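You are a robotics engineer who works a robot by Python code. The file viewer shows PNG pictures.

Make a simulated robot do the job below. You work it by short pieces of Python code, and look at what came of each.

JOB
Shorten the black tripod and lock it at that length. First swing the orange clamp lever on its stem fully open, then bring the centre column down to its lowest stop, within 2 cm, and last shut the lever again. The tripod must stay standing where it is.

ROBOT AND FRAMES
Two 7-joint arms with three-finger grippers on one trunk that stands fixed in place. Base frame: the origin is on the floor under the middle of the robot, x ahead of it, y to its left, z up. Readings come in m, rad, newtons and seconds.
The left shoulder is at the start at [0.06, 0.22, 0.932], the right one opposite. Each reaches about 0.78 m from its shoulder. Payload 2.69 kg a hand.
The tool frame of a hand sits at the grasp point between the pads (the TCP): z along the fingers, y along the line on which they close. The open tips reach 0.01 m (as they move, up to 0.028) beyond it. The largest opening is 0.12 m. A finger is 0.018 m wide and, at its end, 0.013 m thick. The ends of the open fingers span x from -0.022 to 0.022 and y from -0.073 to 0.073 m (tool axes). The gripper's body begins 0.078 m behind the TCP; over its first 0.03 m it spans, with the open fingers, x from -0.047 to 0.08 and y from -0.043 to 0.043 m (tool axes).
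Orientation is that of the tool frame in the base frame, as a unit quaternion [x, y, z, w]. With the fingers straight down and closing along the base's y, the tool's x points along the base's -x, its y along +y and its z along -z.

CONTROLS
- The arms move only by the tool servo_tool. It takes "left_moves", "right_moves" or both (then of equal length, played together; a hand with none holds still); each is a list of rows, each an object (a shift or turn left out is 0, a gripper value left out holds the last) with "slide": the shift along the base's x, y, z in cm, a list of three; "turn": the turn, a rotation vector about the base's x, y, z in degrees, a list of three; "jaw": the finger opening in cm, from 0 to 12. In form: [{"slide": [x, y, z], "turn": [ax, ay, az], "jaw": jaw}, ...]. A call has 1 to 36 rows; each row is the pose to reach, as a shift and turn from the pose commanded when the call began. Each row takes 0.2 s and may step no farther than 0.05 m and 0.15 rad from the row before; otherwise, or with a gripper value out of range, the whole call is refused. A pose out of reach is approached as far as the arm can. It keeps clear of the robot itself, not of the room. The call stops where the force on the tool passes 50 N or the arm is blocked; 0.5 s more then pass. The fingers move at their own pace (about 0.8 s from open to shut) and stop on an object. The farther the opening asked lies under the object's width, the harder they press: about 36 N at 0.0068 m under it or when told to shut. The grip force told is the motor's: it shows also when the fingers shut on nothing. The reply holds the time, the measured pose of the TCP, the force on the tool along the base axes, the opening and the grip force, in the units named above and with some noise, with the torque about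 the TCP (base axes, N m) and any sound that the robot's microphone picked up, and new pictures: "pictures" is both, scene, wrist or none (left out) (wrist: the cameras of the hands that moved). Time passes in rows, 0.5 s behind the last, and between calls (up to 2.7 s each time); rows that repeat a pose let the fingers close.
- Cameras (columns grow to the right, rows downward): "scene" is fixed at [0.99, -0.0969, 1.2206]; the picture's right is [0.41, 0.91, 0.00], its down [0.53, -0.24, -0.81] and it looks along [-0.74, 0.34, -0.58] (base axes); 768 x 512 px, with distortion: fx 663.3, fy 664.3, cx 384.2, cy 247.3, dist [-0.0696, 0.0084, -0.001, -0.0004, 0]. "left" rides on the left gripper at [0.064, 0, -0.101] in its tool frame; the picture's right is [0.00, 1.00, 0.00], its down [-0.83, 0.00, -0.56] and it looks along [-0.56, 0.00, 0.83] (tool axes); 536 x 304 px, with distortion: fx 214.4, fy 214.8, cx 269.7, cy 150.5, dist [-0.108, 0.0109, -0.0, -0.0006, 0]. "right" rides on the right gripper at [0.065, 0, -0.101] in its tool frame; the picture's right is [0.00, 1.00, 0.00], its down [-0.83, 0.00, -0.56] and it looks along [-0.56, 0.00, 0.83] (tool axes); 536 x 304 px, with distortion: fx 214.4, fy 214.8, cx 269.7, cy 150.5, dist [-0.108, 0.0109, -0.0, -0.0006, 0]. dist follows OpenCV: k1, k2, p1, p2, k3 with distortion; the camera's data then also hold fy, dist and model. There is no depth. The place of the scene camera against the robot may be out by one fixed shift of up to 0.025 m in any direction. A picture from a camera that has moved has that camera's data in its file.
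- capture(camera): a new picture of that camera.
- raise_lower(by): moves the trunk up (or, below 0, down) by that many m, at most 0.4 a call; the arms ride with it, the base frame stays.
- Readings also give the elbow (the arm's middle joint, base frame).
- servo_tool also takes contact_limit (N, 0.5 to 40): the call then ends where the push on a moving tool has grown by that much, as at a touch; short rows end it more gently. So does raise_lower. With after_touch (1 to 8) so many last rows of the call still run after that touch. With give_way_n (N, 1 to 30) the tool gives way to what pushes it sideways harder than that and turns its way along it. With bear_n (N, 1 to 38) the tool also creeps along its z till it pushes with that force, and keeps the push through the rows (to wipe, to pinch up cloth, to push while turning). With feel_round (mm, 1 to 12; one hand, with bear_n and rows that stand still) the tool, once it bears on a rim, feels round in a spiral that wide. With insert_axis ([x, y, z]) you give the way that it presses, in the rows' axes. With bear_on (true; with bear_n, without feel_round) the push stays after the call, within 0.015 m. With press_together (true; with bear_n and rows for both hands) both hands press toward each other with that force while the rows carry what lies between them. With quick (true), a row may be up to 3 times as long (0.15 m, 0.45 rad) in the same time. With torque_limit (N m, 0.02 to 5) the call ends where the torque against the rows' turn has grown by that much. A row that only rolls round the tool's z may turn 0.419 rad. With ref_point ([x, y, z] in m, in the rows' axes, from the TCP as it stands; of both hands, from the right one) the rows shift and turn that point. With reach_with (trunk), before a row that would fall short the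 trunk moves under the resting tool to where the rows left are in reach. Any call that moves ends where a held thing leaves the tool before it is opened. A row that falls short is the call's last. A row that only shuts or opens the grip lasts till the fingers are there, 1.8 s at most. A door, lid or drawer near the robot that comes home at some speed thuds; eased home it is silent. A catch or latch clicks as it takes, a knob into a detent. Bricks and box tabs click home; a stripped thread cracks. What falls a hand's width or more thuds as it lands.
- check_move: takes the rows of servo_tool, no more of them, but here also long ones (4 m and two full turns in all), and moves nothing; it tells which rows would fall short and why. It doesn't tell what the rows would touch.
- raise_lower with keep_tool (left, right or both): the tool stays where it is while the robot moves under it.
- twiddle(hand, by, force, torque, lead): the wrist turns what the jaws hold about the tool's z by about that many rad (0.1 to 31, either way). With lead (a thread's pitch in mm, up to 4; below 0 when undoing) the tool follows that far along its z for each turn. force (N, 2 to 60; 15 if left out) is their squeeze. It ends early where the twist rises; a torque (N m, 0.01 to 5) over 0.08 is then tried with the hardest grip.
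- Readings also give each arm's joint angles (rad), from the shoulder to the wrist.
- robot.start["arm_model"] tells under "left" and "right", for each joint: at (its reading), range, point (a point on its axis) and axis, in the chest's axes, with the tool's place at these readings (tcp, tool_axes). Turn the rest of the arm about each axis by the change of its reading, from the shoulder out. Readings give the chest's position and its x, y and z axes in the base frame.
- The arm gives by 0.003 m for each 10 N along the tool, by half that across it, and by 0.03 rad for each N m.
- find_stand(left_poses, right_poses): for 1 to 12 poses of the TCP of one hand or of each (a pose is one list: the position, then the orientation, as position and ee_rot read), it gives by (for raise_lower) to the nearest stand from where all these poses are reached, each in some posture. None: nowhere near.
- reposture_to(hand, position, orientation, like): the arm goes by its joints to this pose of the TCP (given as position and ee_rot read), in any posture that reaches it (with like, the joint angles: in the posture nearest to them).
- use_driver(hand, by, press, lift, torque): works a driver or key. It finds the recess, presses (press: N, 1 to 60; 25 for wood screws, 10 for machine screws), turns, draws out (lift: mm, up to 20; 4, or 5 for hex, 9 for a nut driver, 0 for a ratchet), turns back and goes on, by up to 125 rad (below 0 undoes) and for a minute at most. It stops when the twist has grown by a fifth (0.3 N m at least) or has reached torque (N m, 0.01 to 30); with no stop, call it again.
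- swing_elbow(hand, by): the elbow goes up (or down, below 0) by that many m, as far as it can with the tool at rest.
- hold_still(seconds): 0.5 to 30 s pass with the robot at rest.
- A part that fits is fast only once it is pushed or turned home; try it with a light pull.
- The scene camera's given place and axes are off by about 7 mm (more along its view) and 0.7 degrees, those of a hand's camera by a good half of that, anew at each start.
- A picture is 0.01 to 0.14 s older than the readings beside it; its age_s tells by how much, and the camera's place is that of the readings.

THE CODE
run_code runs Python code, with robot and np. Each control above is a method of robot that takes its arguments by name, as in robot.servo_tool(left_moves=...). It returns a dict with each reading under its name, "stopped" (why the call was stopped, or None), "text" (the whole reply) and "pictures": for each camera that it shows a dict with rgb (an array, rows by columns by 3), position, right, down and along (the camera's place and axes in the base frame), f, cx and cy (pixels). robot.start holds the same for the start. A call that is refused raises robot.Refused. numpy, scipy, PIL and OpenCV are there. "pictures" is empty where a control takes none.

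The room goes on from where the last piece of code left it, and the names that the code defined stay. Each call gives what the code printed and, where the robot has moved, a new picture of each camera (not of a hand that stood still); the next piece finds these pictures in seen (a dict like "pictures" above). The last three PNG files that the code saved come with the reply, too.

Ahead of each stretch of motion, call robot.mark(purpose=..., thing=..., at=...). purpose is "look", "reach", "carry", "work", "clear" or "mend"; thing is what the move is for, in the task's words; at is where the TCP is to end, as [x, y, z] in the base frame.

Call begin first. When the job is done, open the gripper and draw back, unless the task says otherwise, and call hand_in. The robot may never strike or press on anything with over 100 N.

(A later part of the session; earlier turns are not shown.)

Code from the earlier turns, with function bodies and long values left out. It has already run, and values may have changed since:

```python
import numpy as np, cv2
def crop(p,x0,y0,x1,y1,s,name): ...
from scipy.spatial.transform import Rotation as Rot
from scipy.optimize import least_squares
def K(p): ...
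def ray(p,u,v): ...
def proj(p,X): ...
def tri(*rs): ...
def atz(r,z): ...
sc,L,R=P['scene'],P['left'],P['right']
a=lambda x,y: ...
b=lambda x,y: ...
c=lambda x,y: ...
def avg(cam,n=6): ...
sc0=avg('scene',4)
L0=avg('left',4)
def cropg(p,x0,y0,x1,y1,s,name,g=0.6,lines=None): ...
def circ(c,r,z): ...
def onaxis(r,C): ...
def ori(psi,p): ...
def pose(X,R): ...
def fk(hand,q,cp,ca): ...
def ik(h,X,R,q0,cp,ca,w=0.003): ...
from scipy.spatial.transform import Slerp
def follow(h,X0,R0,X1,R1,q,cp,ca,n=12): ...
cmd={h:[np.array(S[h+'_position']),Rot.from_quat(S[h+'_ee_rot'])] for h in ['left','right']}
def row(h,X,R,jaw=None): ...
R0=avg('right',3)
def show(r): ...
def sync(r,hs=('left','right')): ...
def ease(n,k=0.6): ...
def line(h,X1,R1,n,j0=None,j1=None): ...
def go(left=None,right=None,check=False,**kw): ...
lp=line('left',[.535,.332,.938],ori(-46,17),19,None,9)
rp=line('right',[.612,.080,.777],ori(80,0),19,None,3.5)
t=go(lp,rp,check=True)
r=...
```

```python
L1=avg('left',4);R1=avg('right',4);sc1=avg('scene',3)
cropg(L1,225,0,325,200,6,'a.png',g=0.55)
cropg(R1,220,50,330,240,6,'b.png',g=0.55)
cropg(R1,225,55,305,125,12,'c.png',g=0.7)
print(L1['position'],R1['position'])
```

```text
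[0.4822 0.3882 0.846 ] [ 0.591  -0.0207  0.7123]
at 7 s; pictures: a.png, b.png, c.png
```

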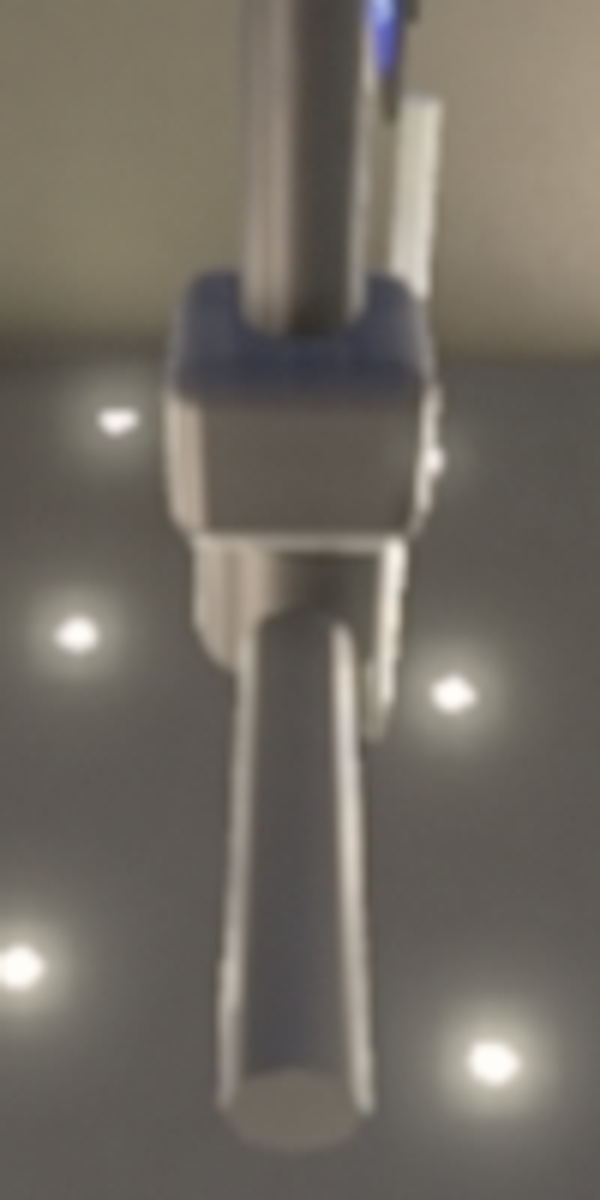

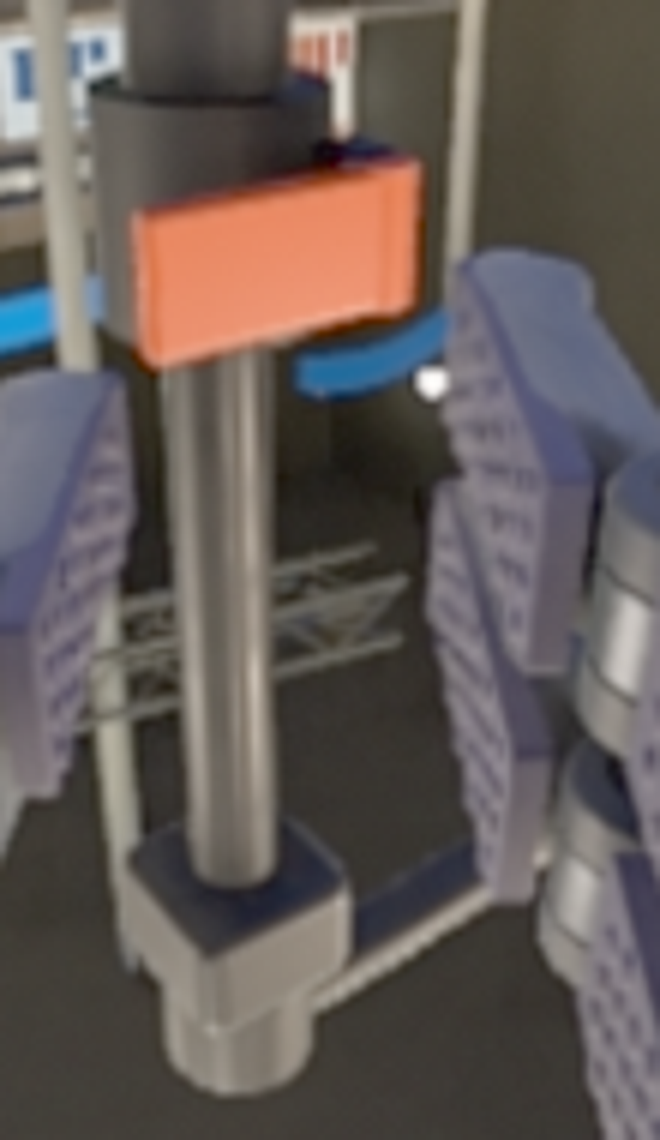

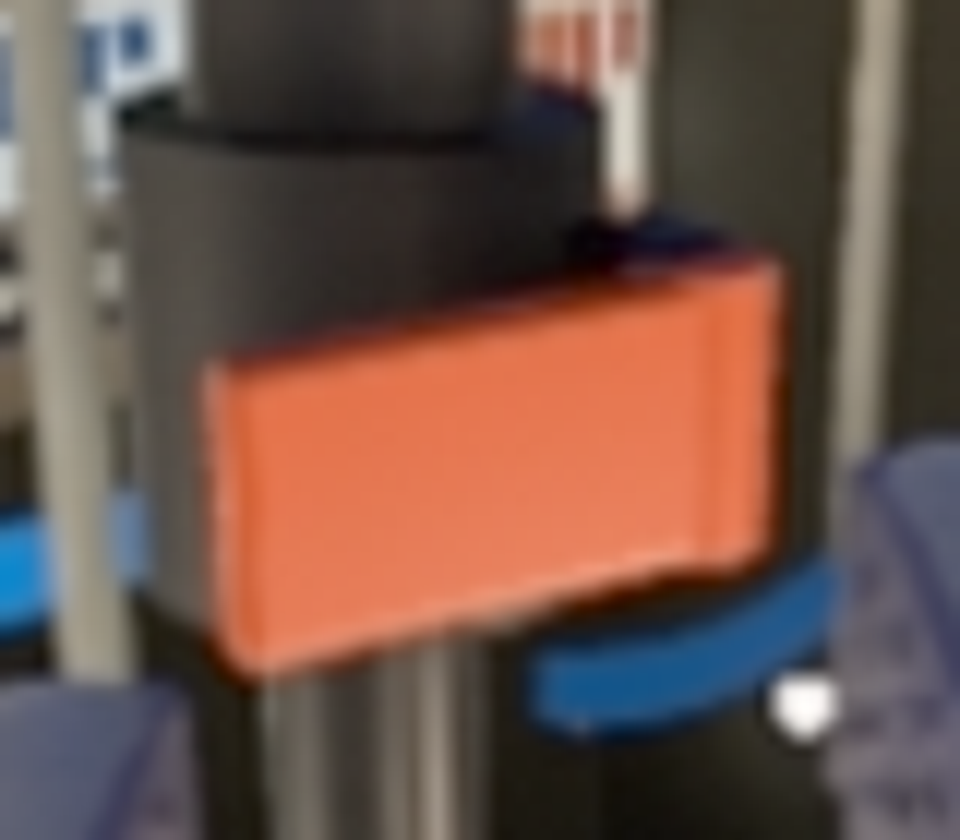

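```python
def px(x0,y0,s): return lambda x,y:(x0+x/s-.5,y0+y/s-.5)
la=px(225,0,6);rb=px(220,50,6);rc=px(225,55,12)
print('block bottom centre',tri(ray(L1,*la(302,320)),ray(R1,*rb(235,868))))
print('handle end',tri(ray(L1,*la(293,1110)),ray(sc0,*b(528,170))))
print('lever tip top',tri(ray(sc0,*a(237,497)),ray(R1,*rc(243,672))))
print('lever tip bot',tri(ray(sc0,*a(226,614)),ray(R1,*rc(226,368))))
print('pivot top',tri(ray(sc0,*a(322,274)),ray(R1,*rc(715,555))))
print('head top',tri(ray(sc0,*b(457,345)),ray(R1,*rb(238,1040))))
# axis from vertical planes
def vplane(p,uv):
    o,d=ray(p,*uv);n=np.array([-d[1],d[0]]);n/=np.linalg.norm(n);return n,n@o[:2]
pl=[vplane(L1,la(303,100)),vplane(L1,la(302,300)),vplane(R1,rb(218,400)),vplane(R1,rb(232,800)),vplane(R1,rb(210,100))]
print(np.linalg.lstsq(np.array([p[0] for p in pl]),np.array([p[1] for p in pl]),rcond=None)[:2])
```

```text
block bottom centre (array([0.651 , 0.2209, 0.9598]), [0.0001, 0.0001])
handle end (array([0.5569, 0.3128, 1.0263]), [0.0009, 0.0009])
lever tip top (array([0.6463, 0.1627, 0.7933]), [0.0016, 0.0016])
lever tip bot (array([0.6466, 0.163 , 0.7687]), [0.0012, 0.0012])
pivot top (array([0.6125, 0.1997, 0.7952]), [0.0023, 0.0023])
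head top (array([0.6495, 0.2223, 1.0398]), [0.0046, 0.0046])
(array([0.6512, 0.2208]), array([0.]))
at 7 s; pictures: none, as the robot has not moved
```

```python
def shifted(p,d,rv=(0,0,0)):
    q=dict(p);q['position']=np.array(p['position'])+d;Rr=Rot.from_rotvec(rv)
    for k in ['right','down','along']: q[k]=Rr.apply(np.array(p[k]))
    return q
def loc(m,e,n,z):
    ph=m['ph'];e1=np.array([np.cos(ph),np.sin(ph)]);nn=np.array([np.sin(ph),-np.cos(ph)])
    return np.r_[np.array([m['cx'],m['cy']])+e*e1+n*nn,z]
names=dict(cx=.651,cy=.2208,ph=np.radians(-46),zc=.80,zb=.96,zt=1.04,pe=-.014,pn=.04,te=.038,z1=.793,z0=.769,hl=.13,hz=1.027,dx=0,dy=0,dz=0,rx=0,ry=0,rz=0)
def res(x):
    m=dict(zip(names,x));s=shifted(sc0,[m['dx'],m['dy'],m['dz']],[m['rx'],m['ry'],m['rz']])
    O=[(L1,la(302,320),(0,0,m['zb'])),(R1,rb(235,868),(0,0,m['zb'])),
       (L1,la(293,1110),(-m['hl'],0,m['hz'])),(s,b(528,170),(-m['hl'],0,m['hz'])),
       (s,a(237,497),(m['te'],m['pn'],m['z1'])),(R1,rc(243,672),(m['te'],m['pn'],m['z1'])),
       (s,a(226,614),(m['te'],m['pn'],m['z0'])),(R1,rc(226,368),(m['te'],m['pn'],m['z0'])),
       (s,a(324,278),(m['pe'],m['pn'],m['z1'])),(R1,rc(712,555),(m['pe'],m['pn'],m['z1'])),
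       (s,b(457,345),(0,0,m['zt'])),(R1,rb(238,1040),(0,0,m['zt'])),(s,a(553,356),(0,0,m['zc']))]
    r=[proj(p,loc(m,*X))[0]-uv for p,uv,X in O]
    r.append([(n@[m['cx'],m['cy']]-d)*900 for n,d in pl])
    r.append(np.array([m['dx'],m['dy'],m['dz']])/0.015);r.append(np.array([m['rx'],m['ry'],m['rz']])/0.02)
    return np.concatenate(r)
s=least_squares(res,list(names.values()),x_scale=.01);m=dict(zip(names,s.x));print({k:round(v,4) for k,v in m.items()},np.degrees(m['ph']));print(s.fun)
def fix(p): return shifted(p,[m['dx'],m['dy'],m['dz']],[m['rx'],m['ry'],m['rz']])
C=np.array([m['cx'],m['cy']])
def sq(h,z): return [loc(m,i*h,j*h,z) for i,j in [(1,1),(1,-1),(-1,-1),(-1,1),(1,1)]]
Pv=loc(m,m['pe'],m['pn'],0)[:2]
ls=[circ(C,.025,m['zc']),circ(C,.025,m['zc']-.046),sq(.025,m['zb']),sq(.025,m['zb']+.04),circ(C,.022,m['zt']),circ(Pv,.005,m['z1']),[loc(m,m['pe'],m['pn'],m['z1']),loc(m,m['te'],m['pn'],m['z1']),loc(m,m['te'],m['pn'],m['z0']),loc(m,m['pe'],m['pn'],m['z0'])],[loc(m,0,0,m['hz']-.011),loc(m,-m['hl'],0,m['hz']-.011)]]
print(Pv,loc(m,m['te'],m['pn'],0))
cropg(L1,225,0,325,200,5,'a.png',lines=ls);cropg(R1,220,50,330,240,5,'b.png',lines=ls);cropg(fix(sc0),460,30,650,410,3,'c.png',lines=ls)
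```

```text
{'cx': np.float64(0.6511), 'cy': np.float64(0.2208), 'ph': np.float64(-0.7826), 'zc': np.float64(0.8039), 'zb': np.float64(0.9598), 'zt': np.float64(1.0343), 'pe': np.float64(-0.0141), 'pn': np.float64(0.0373), 'te': np.float64(0.0352), 'z1': np.float64(0.7951), 'z0': np.float64(0.7702), 'hl': np.float64(0.1387), 'hz': np.float64(1.0146), 'dx': np.float64(-0.0076), 'dy': np.float64(0.0168), 'dz': np.float64(-0.0164), 'rx': np.float64(0.0068), 'ry': np.float64(-0.0034), 'rz': np.float64(0.0104)} -44.84046575251
[-0.1144  0.0077 -0.1452 -0.0111  0.3515  0.0056 -0.0555 -0.0103  0.8833
 -0.3993 -0.1722 -0.1581 -0.2079  0.2067 -0.1965  0.1866 -0.7949 -0.0256
  0.1911 -0.2221 -0.0333  0.1691  0.3997  0.691   0.2107  0.0428  0.0138
 -0.0722  0.1784 -0.0295  0.035  -0.5046  1.1183 -1.0948  0.3415 -0.1699
  0.5199]
[0.6148 0.2043] [0.6498 0.1695 0.    ]
at 7 s; pictures: a.png, b.png, c.png
```

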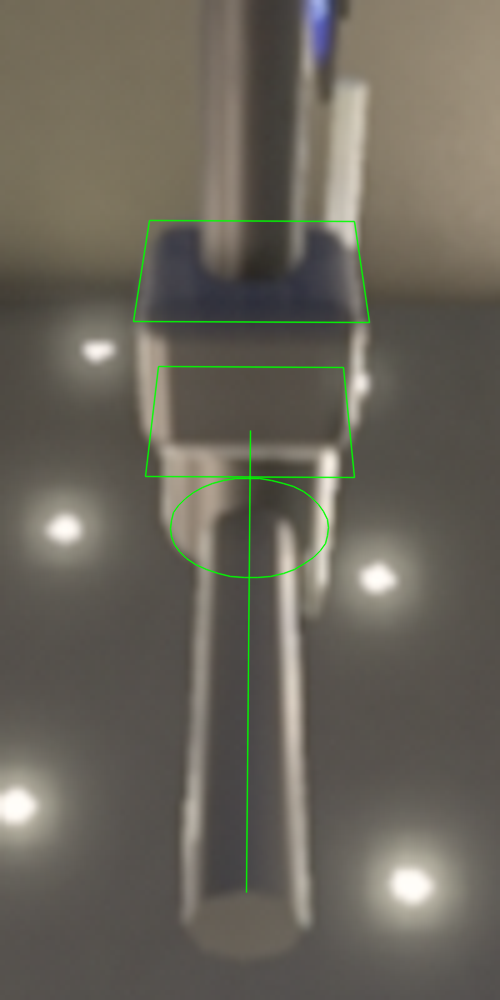

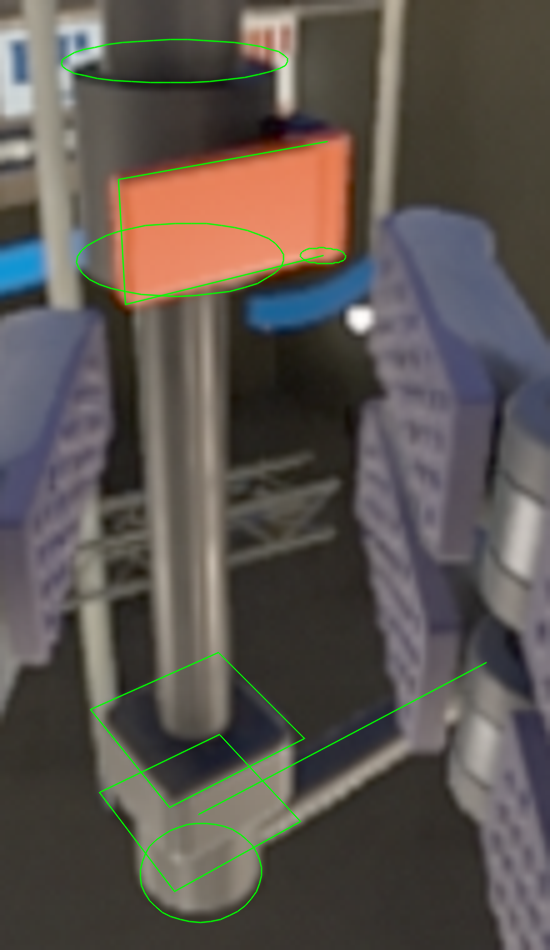

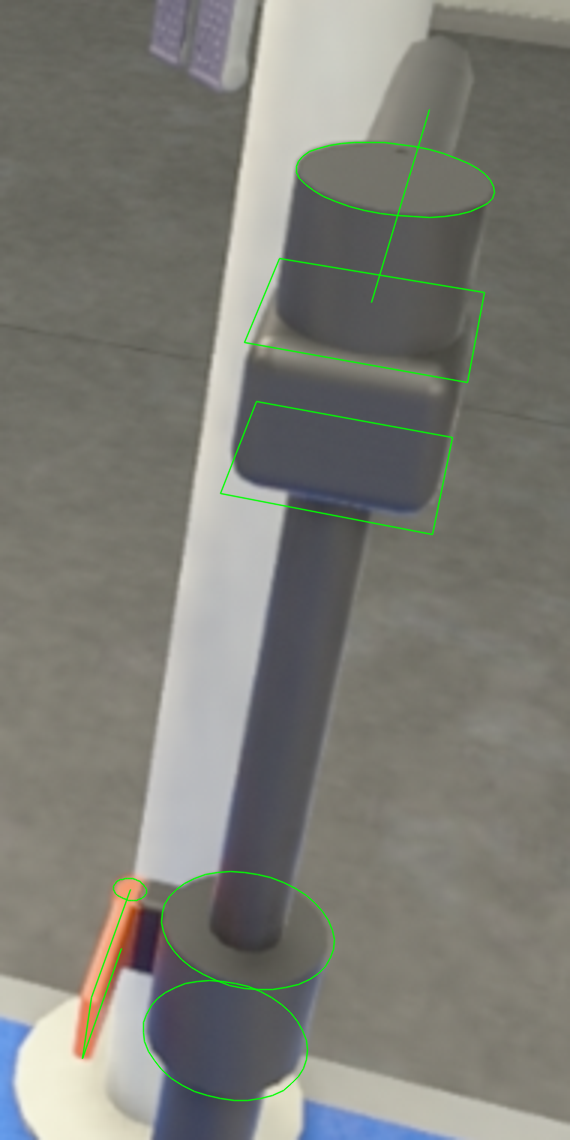

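```python
Xr=np.array(r['right_position']);Mr=Rot.from_quat(r['right_ee_rot']).as_matrix()
def toolpt(p,X,M,uv,axis,val):
    o,d=ray(p,*uv);o=M.T@(o-X);d=M.T@d;return o+d*(val-o[axis])/d[axis]
print(toolpt(R1,Xr,Mr,rb(120,375),0,.009),toolpt(R1,Xr,Mr,rb(135,520),0,-.009),toolpt(R1,Xr,Mr,rb(458,265),0,.022),toolpt(R1,Xr,Mr,rb(427,615),0,-.022))
def fingers(X,M,w,zt=.027):
    out=[]
    for (x0,x1,y) in [(-.009,.009,-w/2),(.004,.022,w/2),(-.022,-.004,w/2)]:
        out.append([X+M@np.array(v) for v in [(x0,y,zt-.045),(x0,y,zt),(x1,y,zt),(x1,y,zt-.045)]])
    return out
cropg(sc1,320,320,430,430,8,'a.png',g=.8,lines=fingers(Xr,Mr,.0346))
cropg(fix(sc1),320,320,430,430,8,'b.png',g=.8,lines=fingers(Xr,Mr,.0346))
Xl=np.array(r['left_position']);Ml=Rot.from_quat(r['left_ee_rot']).as_matrix()
cropg(fix(sc1),505,85,675,185,6,'c.png',g=.8,lines=fingers(Xl,Ml,.09,.02))
```

```text
[ 0.009  -0.0188  0.0244] [-0.009  -0.0185  0.0248] [0.022  0.0159 0.0221] [-0.022   0.0156  0.025 ]
at 7 s; pictures: a.png, b.png, c.png
```

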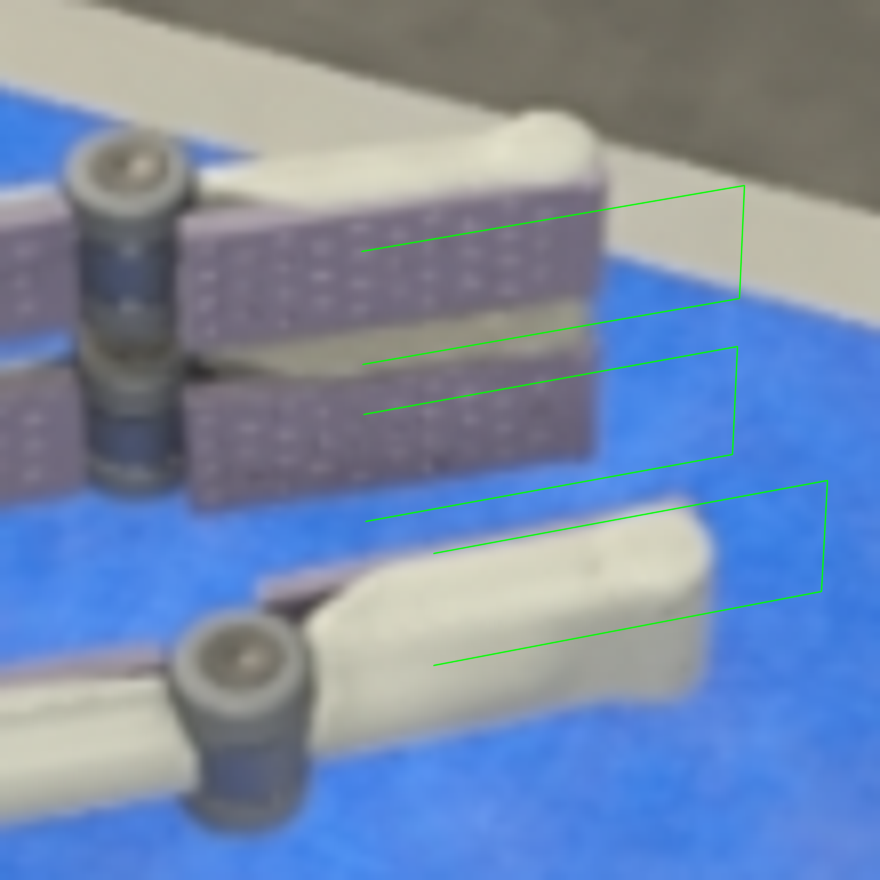

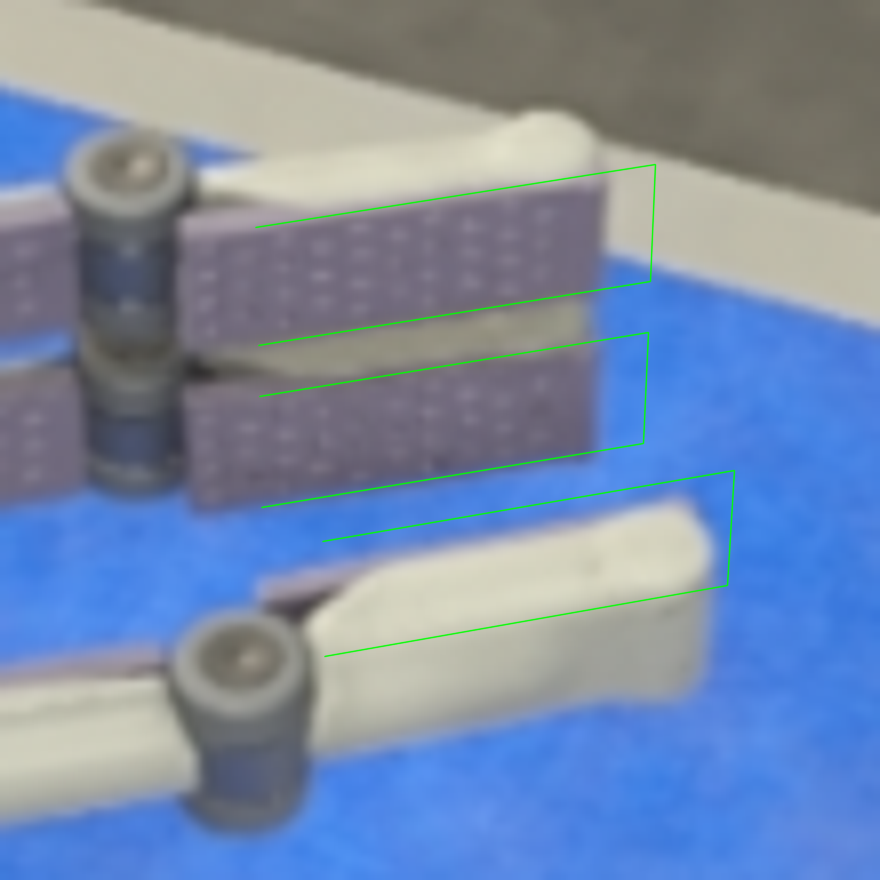

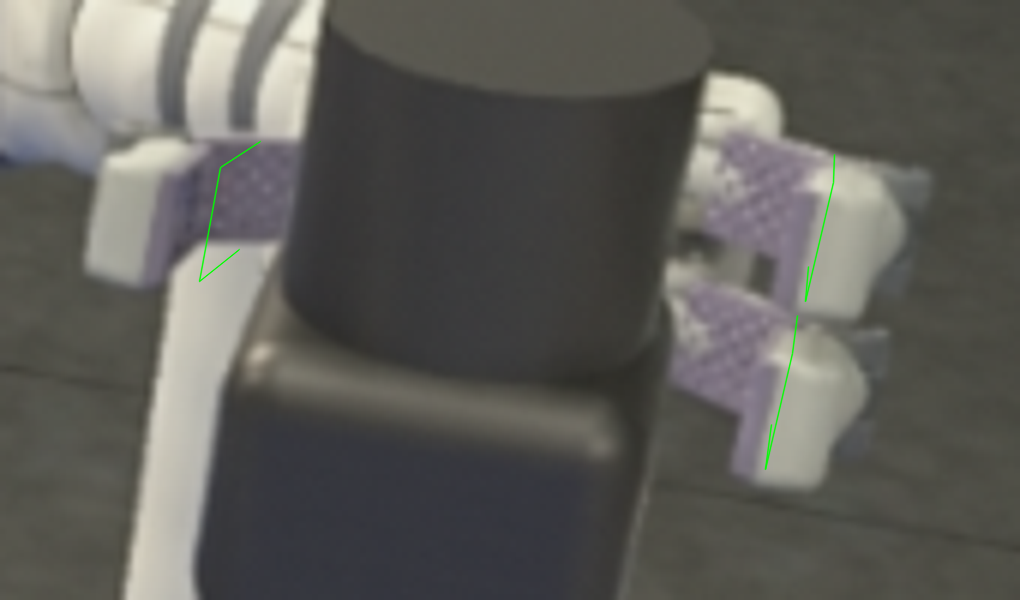

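```python
cropg(L1,135,80,215,190,8,'a.png',g=.7);cropg(L1,320,80,400,210,8,'b.png',g=.7)
```

```text
at 7 s; pictures: a.png, b.png
```

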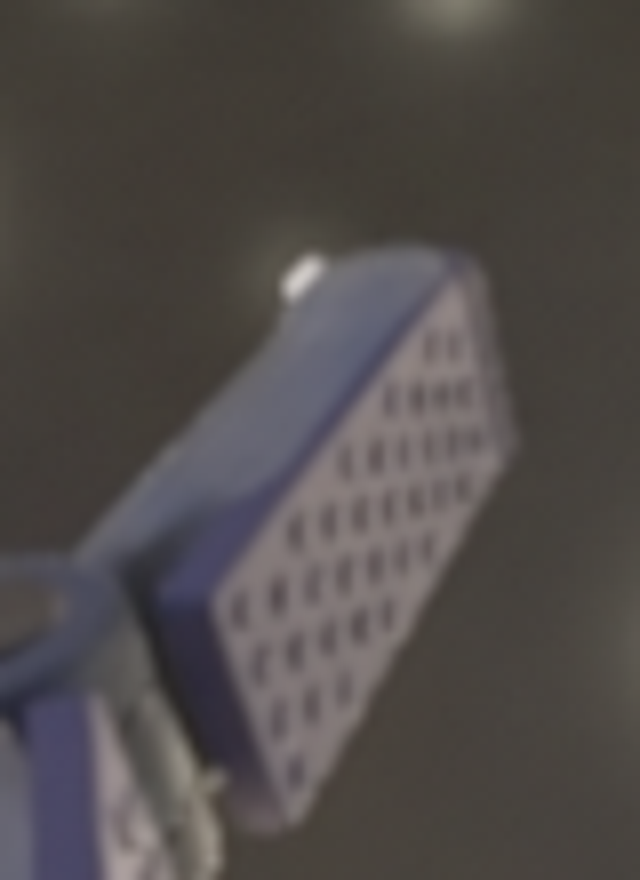

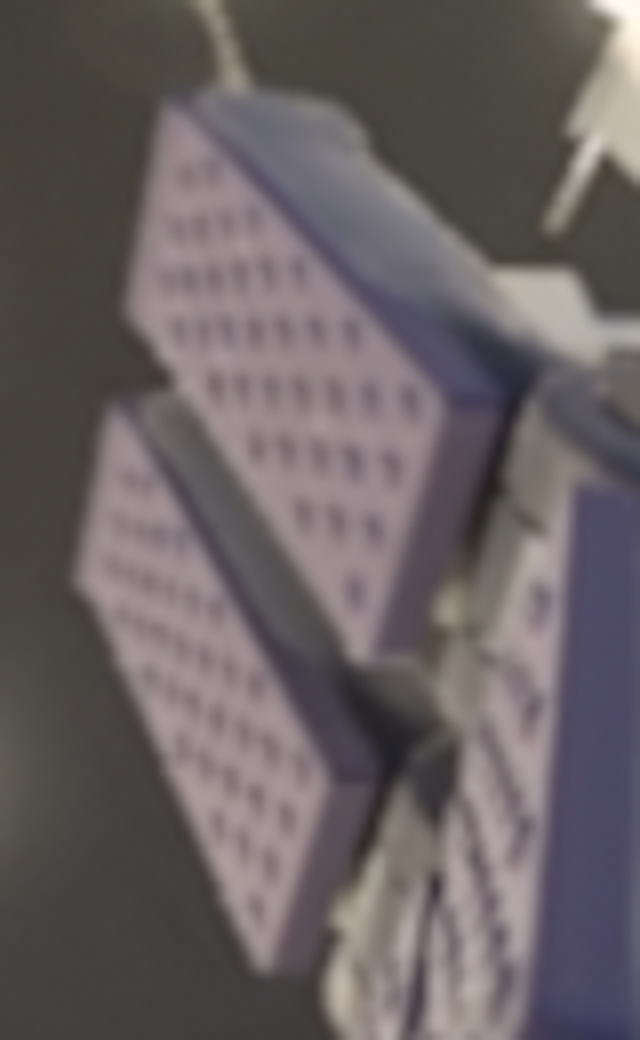

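```python
l1=px(135,80,8);l2=px(320,80,8);s1=px(320,320,8);s2=px(505,85,6)
def hand_adj(p,v):
    A=np.stack([p['right'],p['down'],p['along']],1)
    return shifted(p,A@v[:3],A@v[3:])
names2=dict(m);names2.update(tr=.025,tl=.02,pl=.047)
N=len(names2)
def res2(x):
    m=dict(zip(names2,x));s=shifted(sc0,[m['dx'],m['dy'],m['dz']],[m['rx'],m['ry'],m['rz']])
    vl,vr=x[N:N+6],x[N+6:N+12];LL=hand_adj(L1,vl);RR=hand_adj(R1,vr);L00=hand_adj(L0,vl)
    O=[(LL,la(302,320),(0,0,m['zb'])),(RR,rb(235,868),(0,0,m['zb'])),
       (LL,la(293,1110),(-m['hl'],0,m['hz'])),(s,b(528,170),(-m['hl'],0,m['hz'])),
       (s,a(237,497),(m['te'],m['pn'],m['z1'])),(RR,rc(243,672),(m['te'],m['pn'],m['z1'])),
       (s,a(226,614),(m['te'],m['pn'],m['z0'])),(RR,rc(226,368),(m['te'],m['pn'],m['z0'])),
       (s,a(324,278),(m['pe'],m['pn'],m['z1'])),(RR,rc(725,555),(m['pe'],m['pn'],m['z1'])),
       (s,b(457,345),(0,0,m['zt'])),(RR,rb(238,1040),(0,0,m['zt'])),(s,a(551,356),(0,0,m['zc'])),(L00,c(267,847),(0,0,m['zc']))]
    r=[proj(p,loc(m,*X))[0]-uv for p,uv,X in O]
    w=.0173;t=m['tr']
    for p,uv,v in [(RR,rb(120,375),(.009,-w,t)),(RR,rb(135,520),(-.009,-w,t)),(RR,rb(458,265),(.022,w,t)),(RR,rb(427,615),(-.022,w,t)),
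                   (RR,rb(550,485),(.022,w,t-m['pl'])),(RR,rb(500,900),(-.022,w,t-m['pl'])),
                   (s,s1(606,182),(-.022,w,t)),(s,s1(596,459),(.022,w,t)),(s,s1(183,240),(-.022,w,t-m['pl'])),(s,s1(194,514),(.022,w,t-m['pl'])),(s,s1(686,494),(-.009,-w,t))]:
        r.append(proj(p,Xr+Mr@np.array(v))[0]-uv)
    w=.045;t=m['tl']
    for p,uv,v in [(LL,l1(478,255),(.009,-w,t)),(LL,l1(520,445),(-.009,-w,t)),(LL,l1(212,595),(.009,-w,t-m['pl'])),(LL,l1(292,822),(-.009,-w,t-m['pl'])),
                   (LL,l2(166,98),(.022,w,t)),(LL,l2(74,580),(-.022,w,t)),(LL,l2(446,405),(.022,w,t-m['pl'])),(LL,l2(262,972),(-.022,w,t-m['pl'])),
                   (s,s2(798,195),(-.022,w,t)),(s,s2(733,472),(.022,w,t)),(s,s2(163,285),(.009,-w,t))]:
        r.append(proj(p,Xl+Ml@np.array(v))[0]-uv)
    pl=[vplane(LL,la(303,100)),vplane(RR,rb(218,400)),vplane(RR,rb(210,100))]
    r.append([(n@[m['cx'],m['cy']]-d)*900 for n,d in pl])
    r.append(np.array([m['dx'],m['dy'],m['dz']])/0.02);r.append(np.array([m['rx'],m['ry'],m['rz']])/0.02)
    for v in (vl,vr): r.append(v/np.array([.004]*3+[.01]*3))
    return np.concatenate(r)
s=least_squares(res2,list(names2.values())+[0]*12,x_scale=.01);m=dict(zip(names2,s.x));vl,vr=s.x[N:N+6],s.x[N+6:]
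print({k:round(float(v),4) for k,v in m.items()},np.degrees(m['ph']),vl,vr);print(s.fun.round(1))
C=np.array([m['cx'],m['cy']]);Pv=loc(m,m['pe'],m['pn'],0)[:2];print(C,Pv,loc(m,m['te'],m['pn'],0))
```

```text
{'cx': 0.6497, 'cy': 0.2275, 'ph': -0.7856, 'zc': 0.8029, 'zb': 0.9601, 'zt': 1.0343, 'pe': -0.0147, 'pn': 0.0365, 'te': 0.0361, 'z1': 0.7949, 'z0': 0.77, 'hl': 0.1373, 'hz': 1.0148, 'dx': -0.0096, 'dy': 0.0219, 'dz': -0.0158, 'rx': 0.0089, 'ry': -0.0069, 'rz': 0.0084, 'tr': 0.028, 'tl': 0.0196, 'pl': 0.0475} -45.012806180816604 [ 0.0022  0.003  -0.0024 -0.003   0.0091 -0.0085] [-0.0019 -0.0012  0.0013  0.0052  0.0158  0.0089]
[ 0.1  0.3 -0.3 -0.5  0.2  0.  -0.1 -0.   0.6 -0.3 -0.1 -0.5 -0.6  0.2
 -0.1  0.2 -0.6 -1.1 -1.  -0.8 -0.1  0.   0.2  0.1 -0.6  0.  -0.3  0.2
  1.9  0.6  1.1  0.7  0.5 -0.7  1.3  0.3 -1.2 -1.3 -1.9  1.7  0.3 -0.4
  0.2 -0.2  0.2  0.7 -0.3  1.5  0.1 -0.8 -0.8 -1.2 -1.2  0.1  1.1 -0.1
  1.3  1.9  1.1 -1.2  1.2 -0.1 -1.1 -1.7 -1.6  2.1  0.4 -0.9 -0.1  1.
  0.5  0.4  0.6  0.2  0.1 -0.5  1.1 -0.8  0.4 -0.3  0.4  0.6  0.8 -0.6
 -0.3  0.9 -0.9 -0.5 -0.3  0.3  0.5  1.6  0.9]
[0.6497 0.2275] [0.6135 0.2121] [0.6494 0.1761 0.    ]
at 7 s; pictures: none, as the robot has not moved
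```

```python
G=np.array([.6485,.2275,.977])
lp=line('left',G,ori(-45,20),8,None,8)
t=go(lp,check=True);print(t)
if t.startswith('every'):
    robot.mark(purpose='reach',thing='tripod centre column (its head)',at=list(G))
    r=go(lp);show(r)
    L2=avg('left',3);sc2=avg('scene',3)
    cropg(L2,130,0,410,304,3,'a.png',g=.6);cropg(sc2,490,60,680,260,5,'b.png',g=.7)
```

```text
every row is in reach
time_s: 8.8
left_position: [0.651, 0.2271, 0.9742]
left_ee_rot: [0.222, 0.531, -0.313, 0.755]
left_contact_force: [-0.4, 1.0, -0.2]
left_torque: [0.03, -0.02, 0.04]
left_width: 0.0799
left_grip_force: 0.0
left_joint angles: [2.382, 1.026, 1.747, 1.443, 0.244, -0.346, -1.674]
left_elbow: [0.2602, 0.4535, 0.8204]
right_position: [0.6091, 0.0803, 0.7759]
right_ee_rot: [-0.456, 0.545, 0.451, 0.541]
right_contact_force: [-0.1, 0.0, 0.1]
right_torque: [-0.01, 0.01, 0.02]
right_width: 0.0346
right_grip_force: 0.0
right_joint angles: [1.866, 0.297, 2.243, 1.218, -0.958, -0.77, -1.066]
right_elbow: [0.3551, -0.2859, 0.7055]
left joints allow a turn about the tool's z of: [2.094, -5.236]
trunk travel left (down, up): [-0.164, 0.273]
chest position: [0.0696, 0.0005, 0.8087]
chest axes: [[0.7734, 0.0, -0.6339], [0.0, 1.0, 0.0], [0.6339, 0.0, 0.7734]]
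at 9 s; pictures: scene, right, left, a.png, b.png
```

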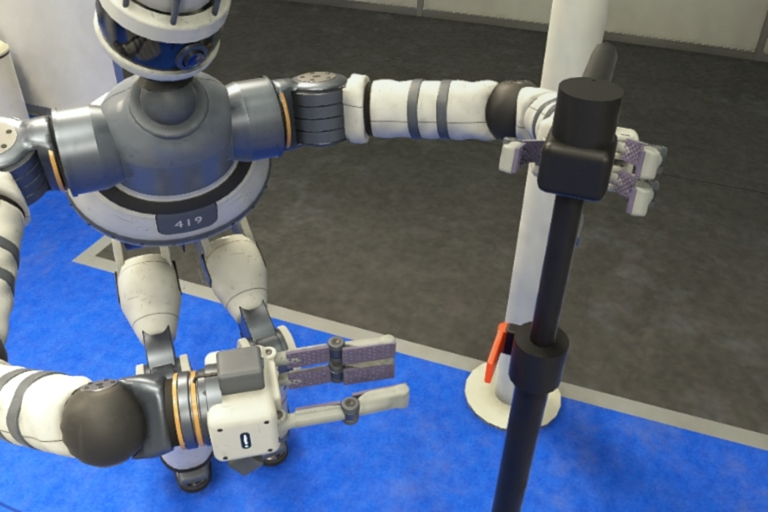

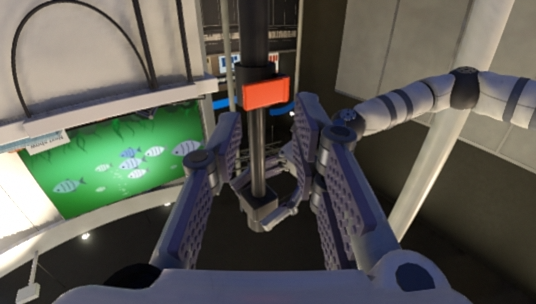

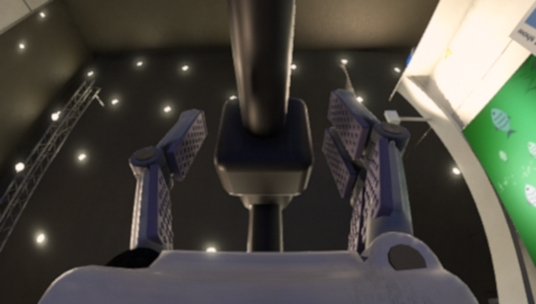

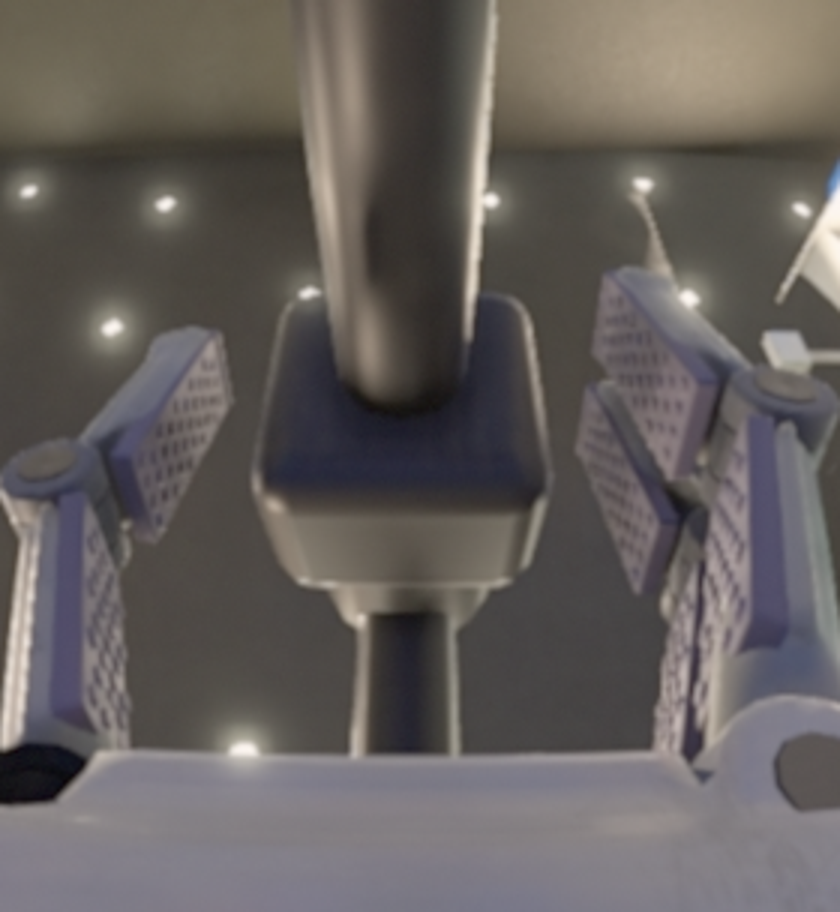

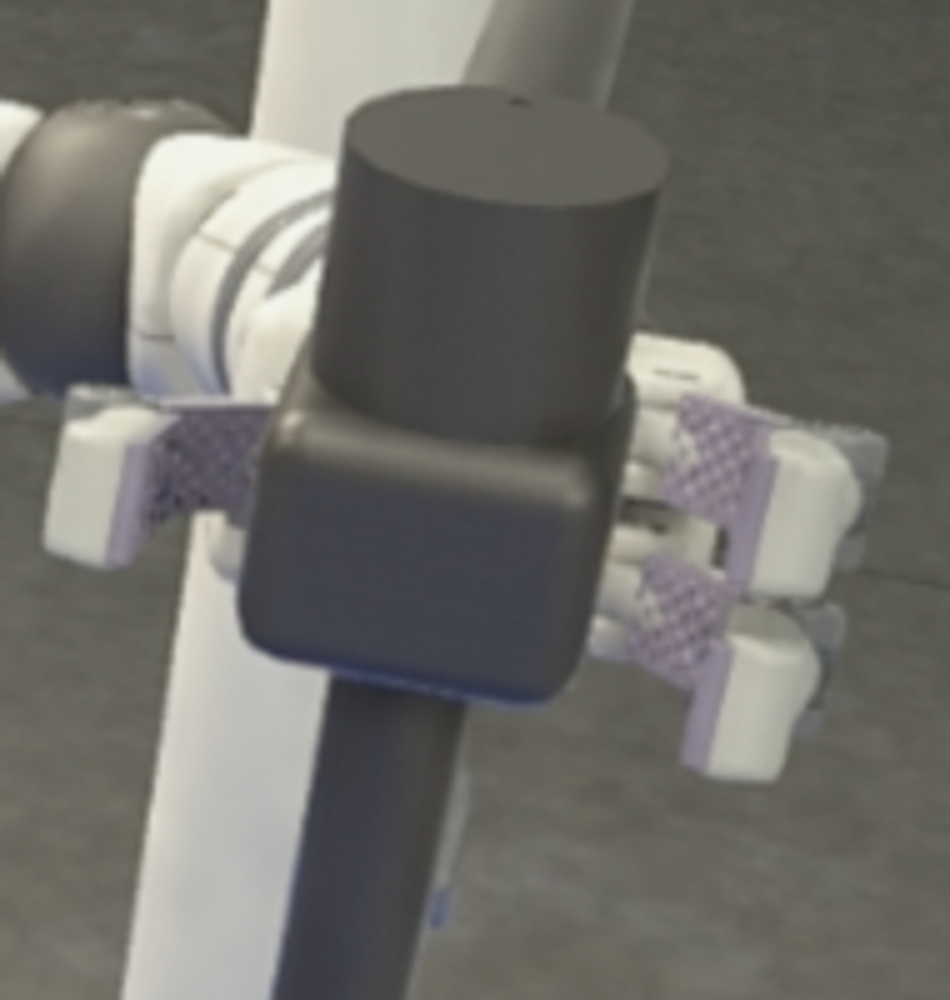

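```python
sync(r)
def azp(R):
    M=R.as_matrix();z=M[:,2];return np.degrees([np.arctan2(z[1],z[0]),np.arcsin(z[2]),np.arcsin(M[2,1])]).round(1)
print(azp(cmd['left'][1]),azp(cmd['right'][1]))
G=cmd['left'][0]+[-.0006,-.0006,.004];RG=ori(-45,20)
lp=[(G,RG,j) for j in [7,6,5.3,4.8,4.2,3.5,3.5,3.5]]
Kc=np.array([.652,.177,.7815]);Rh=ori(80,0);M=Rh.as_matrix()
H=Kc+M[:,1]*(.025-.005)+M[:,2]*(.012-.027)
rp=line('right',H,Rh,8,None,5)
t=go(lp,rp,check=True);print(t,H)
if t.startswith('every'):
    robot.mark(purpose='reach',thing='tripod centre column (its head) and orange clamp lever',at=list(H))
    r=go(lp,rp);show(r)
    R3=avg('right',3);sc3=avg('scene',3)
    cropg(R3,170,40,370,240,5,'a.png',g=.6);cropg(sc3,420,280,600,440,6,'b.png',g=.7)
```

```text
[-45.2  19.7   0.2] [79.7 -0.5 -0.1]
every row is in reach [0.6297 0.1657 0.7815]
time_s: 10.7
left_position: [0.6504, 0.2272, 0.9779]
left_ee_rot: [0.217, 0.529, -0.313, 0.759]
left_contact_force: [-1.4, 2.7, 0.9]
left_torque: [-0.23, 0.12, 0.47]
left_width: 0.0498
left_grip_force: 34.9
left_joint angles: [2.382, 1.028, 1.758, 1.454, 0.251, -0.328, -1.677]
left_elbow: [0.2593, 0.4553, 0.8223]
right_position: [0.6285, 0.1671, 0.7806]
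right_ee_rot: [-0.454, 0.541, 0.458, 0.54]
right_contact_force: [0.4, 0.8, -0.3]
right_torque: [0.0, -0.01, 0.01]
right_width: 0.0496
right_grip_force: 0.0
right_joint angles: [1.979, 0.005, 2.196, 0.852, -0.899, -0.757, -1.21]
right_elbow: [0.3721, -0.1988, 0.7316]
left joints allow a turn about the tool's z of: [2.269, -5.236]
right joints allow a turn about the tool's z of: [4.887, -1.92]
trunk travel left (down, up): [-0.164, 0.273]
chest position: [0.0697, 0.0007, 0.8088]
chest axes: [[0.7734, -0.0002, -0.6339], [0.0, 1.0, -0.0003], [0.6339, 0.0002, 0.7734]]
at 11 s; pictures: scene, right, left, a.png, b.png
```

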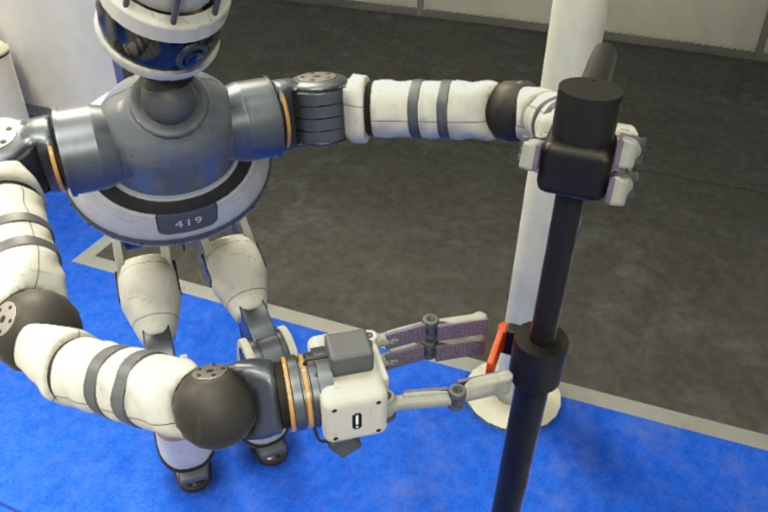

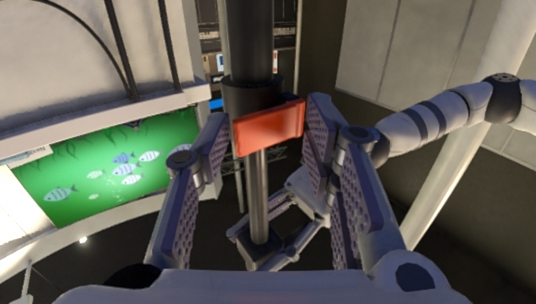

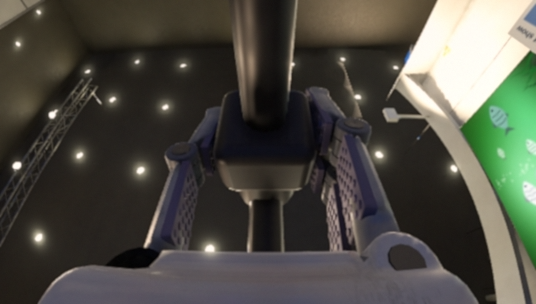

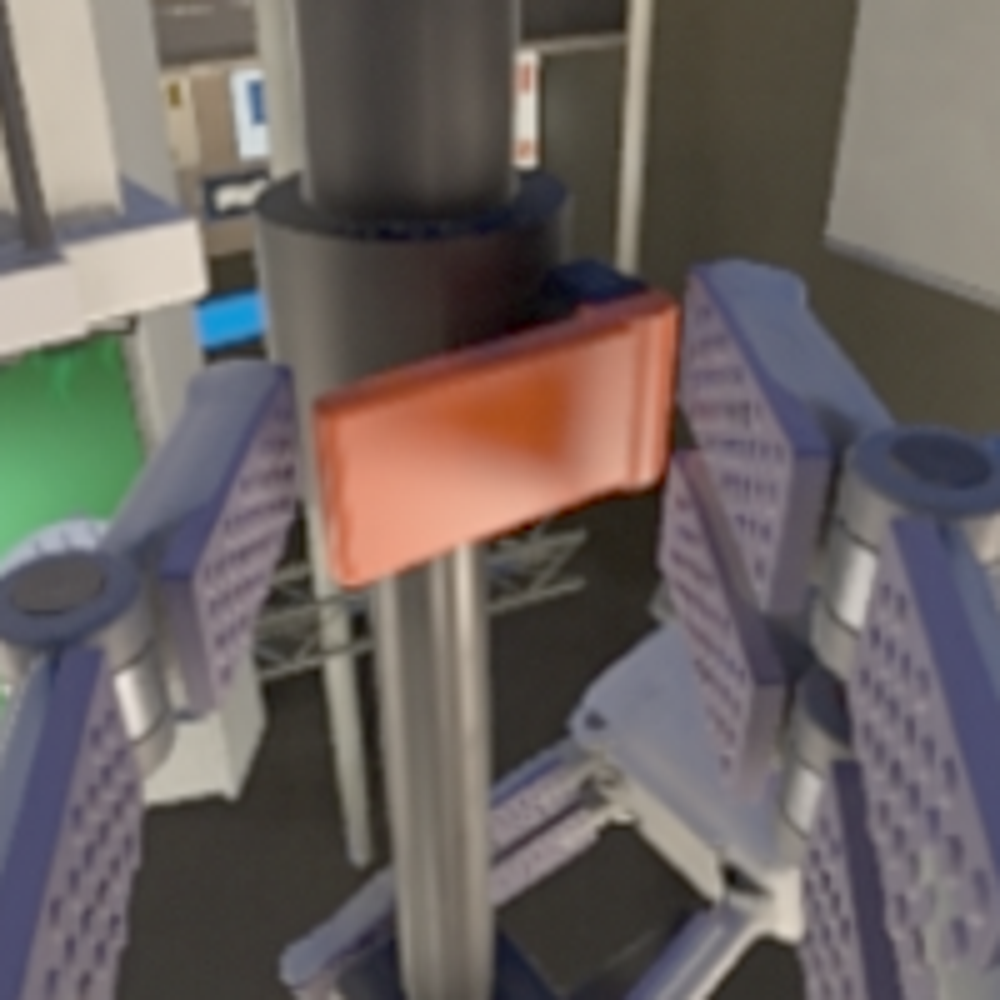

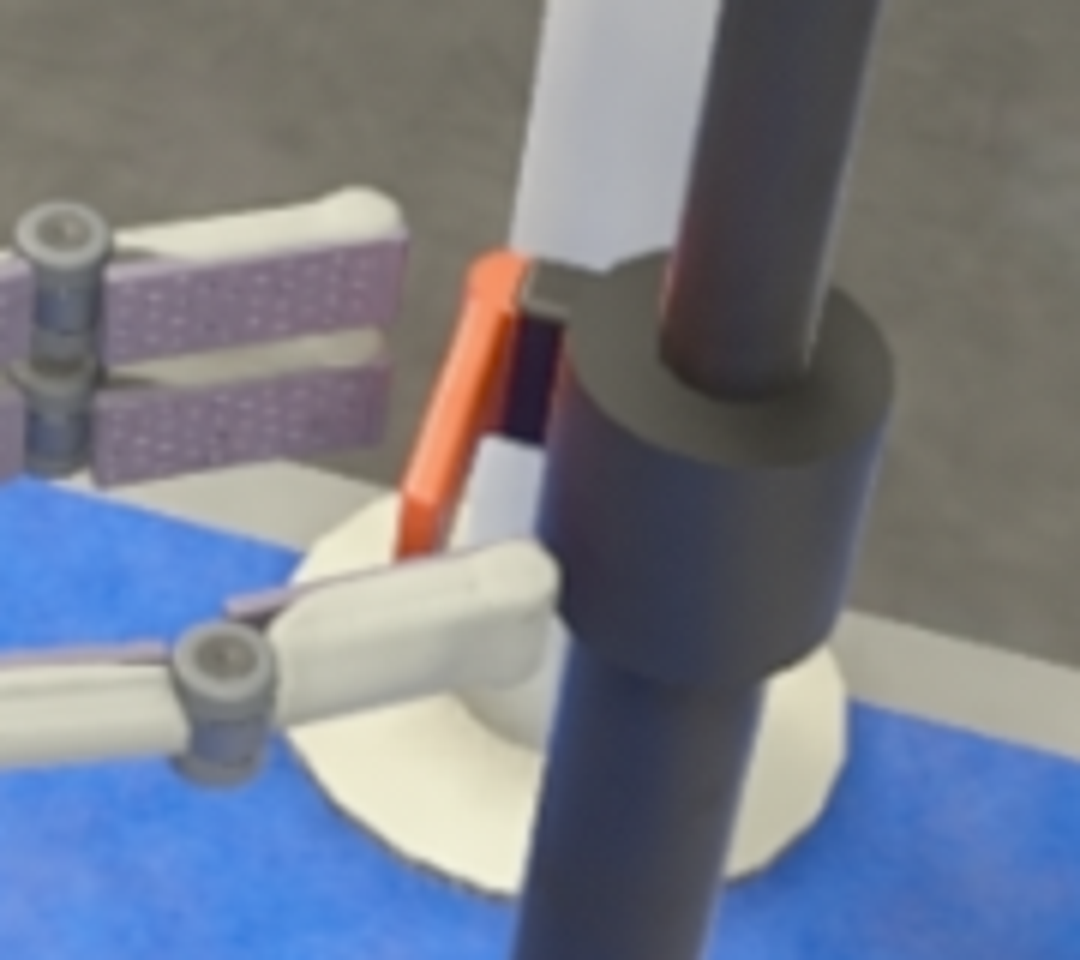

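```python
r3=px(170,40,5);s3=px(420,280,6)
X3=np.array(r['right_position']);M3=Rot.from_quat(r['right_ee_rot']).as_matrix()
RR=hand_adj(R3,vr);ss=fix(sc3)
for n,u,v in [('tip top',r3(352,582),s3(418,495)),('pivot top',r3(625,478),s3(502,275)),('finger top tip',r3(660,612),s3(408,238)),('finger bot tip',r3(690,272),s3(386,445)),('thumb top tip',r3(303,500),s3(528,538))]:
    X,e=tri(ray(RR,*u),ray(ss,*v));print(n,X,e,'tool',M3.T@(X-X3))
R1a=hand_adj(R1,vr)
print('R-R tip top',tri(ray(RR,*r3(352,582)),ray(R1a,*rc(243,672))),'bot',tri(ray(RR,*r3(328,405)),ray(R1a,*rc(226,368))))
print('collar',atz(ray(ss,*s3(729,354)),m['zc']))
```

```text
tip top [0.6499 0.1756 0.795 ] [0.0005, 0.0005] tool [-0.0145 -0.0196  0.012 ]
pivot top [0.6169 0.2105 0.7967] [0.0008, 0.0008] tool [-0.0159  0.0189  0.0409]
finger top tip [0.6116 0.1942 0.8078] [0.0011, 0.0011] tool [-0.027   0.0213  0.024 ]
finger bot tip [0.6105 0.198  0.76  ] [0.0007, 0.0007] tool [0.0208 0.0229 0.0274]
thumb top tip [0.6601 0.1881 0.791 ] [0.0002, 0.0002] tool [-0.0105 -0.0276  0.0261]
R-R tip top (array([0.6503, 0.1774, 0.796 ]), [0.0006, 0.0006]) bot (array([0.6492, 0.1722, 0.7684]), [0.0009, 0.0009])
collar [0.6494 0.2279 0.8029]
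at 11 s; pictures: none, as the robot has not moved
```

```python
sync(r,['right'])
Pv=np.array([.6135,.212]);Lv=.0505;ZL=.7812
def u(deg): return np.array([np.cos(np.radians(deg)),np.sin(np.radians(deg))])
def open_pose(al,w=.05,d=.015):
    th=-45-al
    psi=80 if al<55 else 80-.7*(al-55)
    if al<55: T=Pv+Lv*u(th)+.003*u(th+90)+d*u(psi)
    else: T=Pv+(Lv-d)*u(th)+.003*u(th+90)
    X=T-.027*u(psi)+w/2*u(psi+90)
    return np.r_[X,ZL],ori(psi,0),w*100
p0=open_pose(0);print(cmd['right'][0],p0[0])
rp=[((cmd['right'][0]+p0[0])/2,p0[1],5)]+[open_pose(al) for al in [0,2,5,8,12,16,20,25,30,35,40,45,50,55,60,65,70]]
t=go(right=rp,check=True);print(t)
if t.startswith('every'):
    robot.mark(purpose='work',thing='orange clamp lever (swing open)',at=list(rp[-1][0]))
    r=go(right=rp,contact_limit=22);print(r['stopped']);show(r)
    R4=avg('right',2);sc4=avg('scene',2)
    cropg(R4,170,40,370,240,5,'a.png',g=.6);cropg(sc4,390,250,600,440,5,'b.png',g=.7)
```

```text
[0.6285 0.1671 0.7806] [0.6246 0.1709 0.7812]
every row is in reach
None
time_s: 14.9
left_position: [0.6501, 0.2266, 0.978]
left_ee_rot: [0.217, 0.53, -0.314, 0.758]
left_contact_force: [-1.7, 1.3, 0.4]
left_torque: [0.03, 0.15, 0.26]
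left_width: 0.0498
left_grip_force: 35.4
left_joint angles: [2.389, 1.03, 1.751, 1.456, 0.248, -0.33, -1.67]
left_elbow: [0.2593, 0.4553, 0.8223]
right_position: [0.5701, 0.1606, 0.7813]
right_ee_rot: [-0.401, 0.58, 0.403, 0.583]
right_contact_force: [-0.5, -0.6, -0.5]
right_torque: [0.02, 0.0, 0.0]
right_width: 0.0496
right_grip_force: 0.1
right_joint angles: [2.213, 0.33, 1.583, 1.543, -1.18, 0.009, -0.435]
right_elbow: [0.37, -0.289, 0.7824]
right joints allow a turn about the tool's z of: [6.283, -4.189]
trunk travel left (down, up): [-0.164, 0.273]
chest position: [0.0704, 0.0, 0.8067]
chest axes: [[0.7724, -0.0002, -0.6351], [0.0, 1.0, -0.0002], [0.6351, 0.0002, 0.7724]]
at 15 s; pictures: scene, right, a.png, b.png
```

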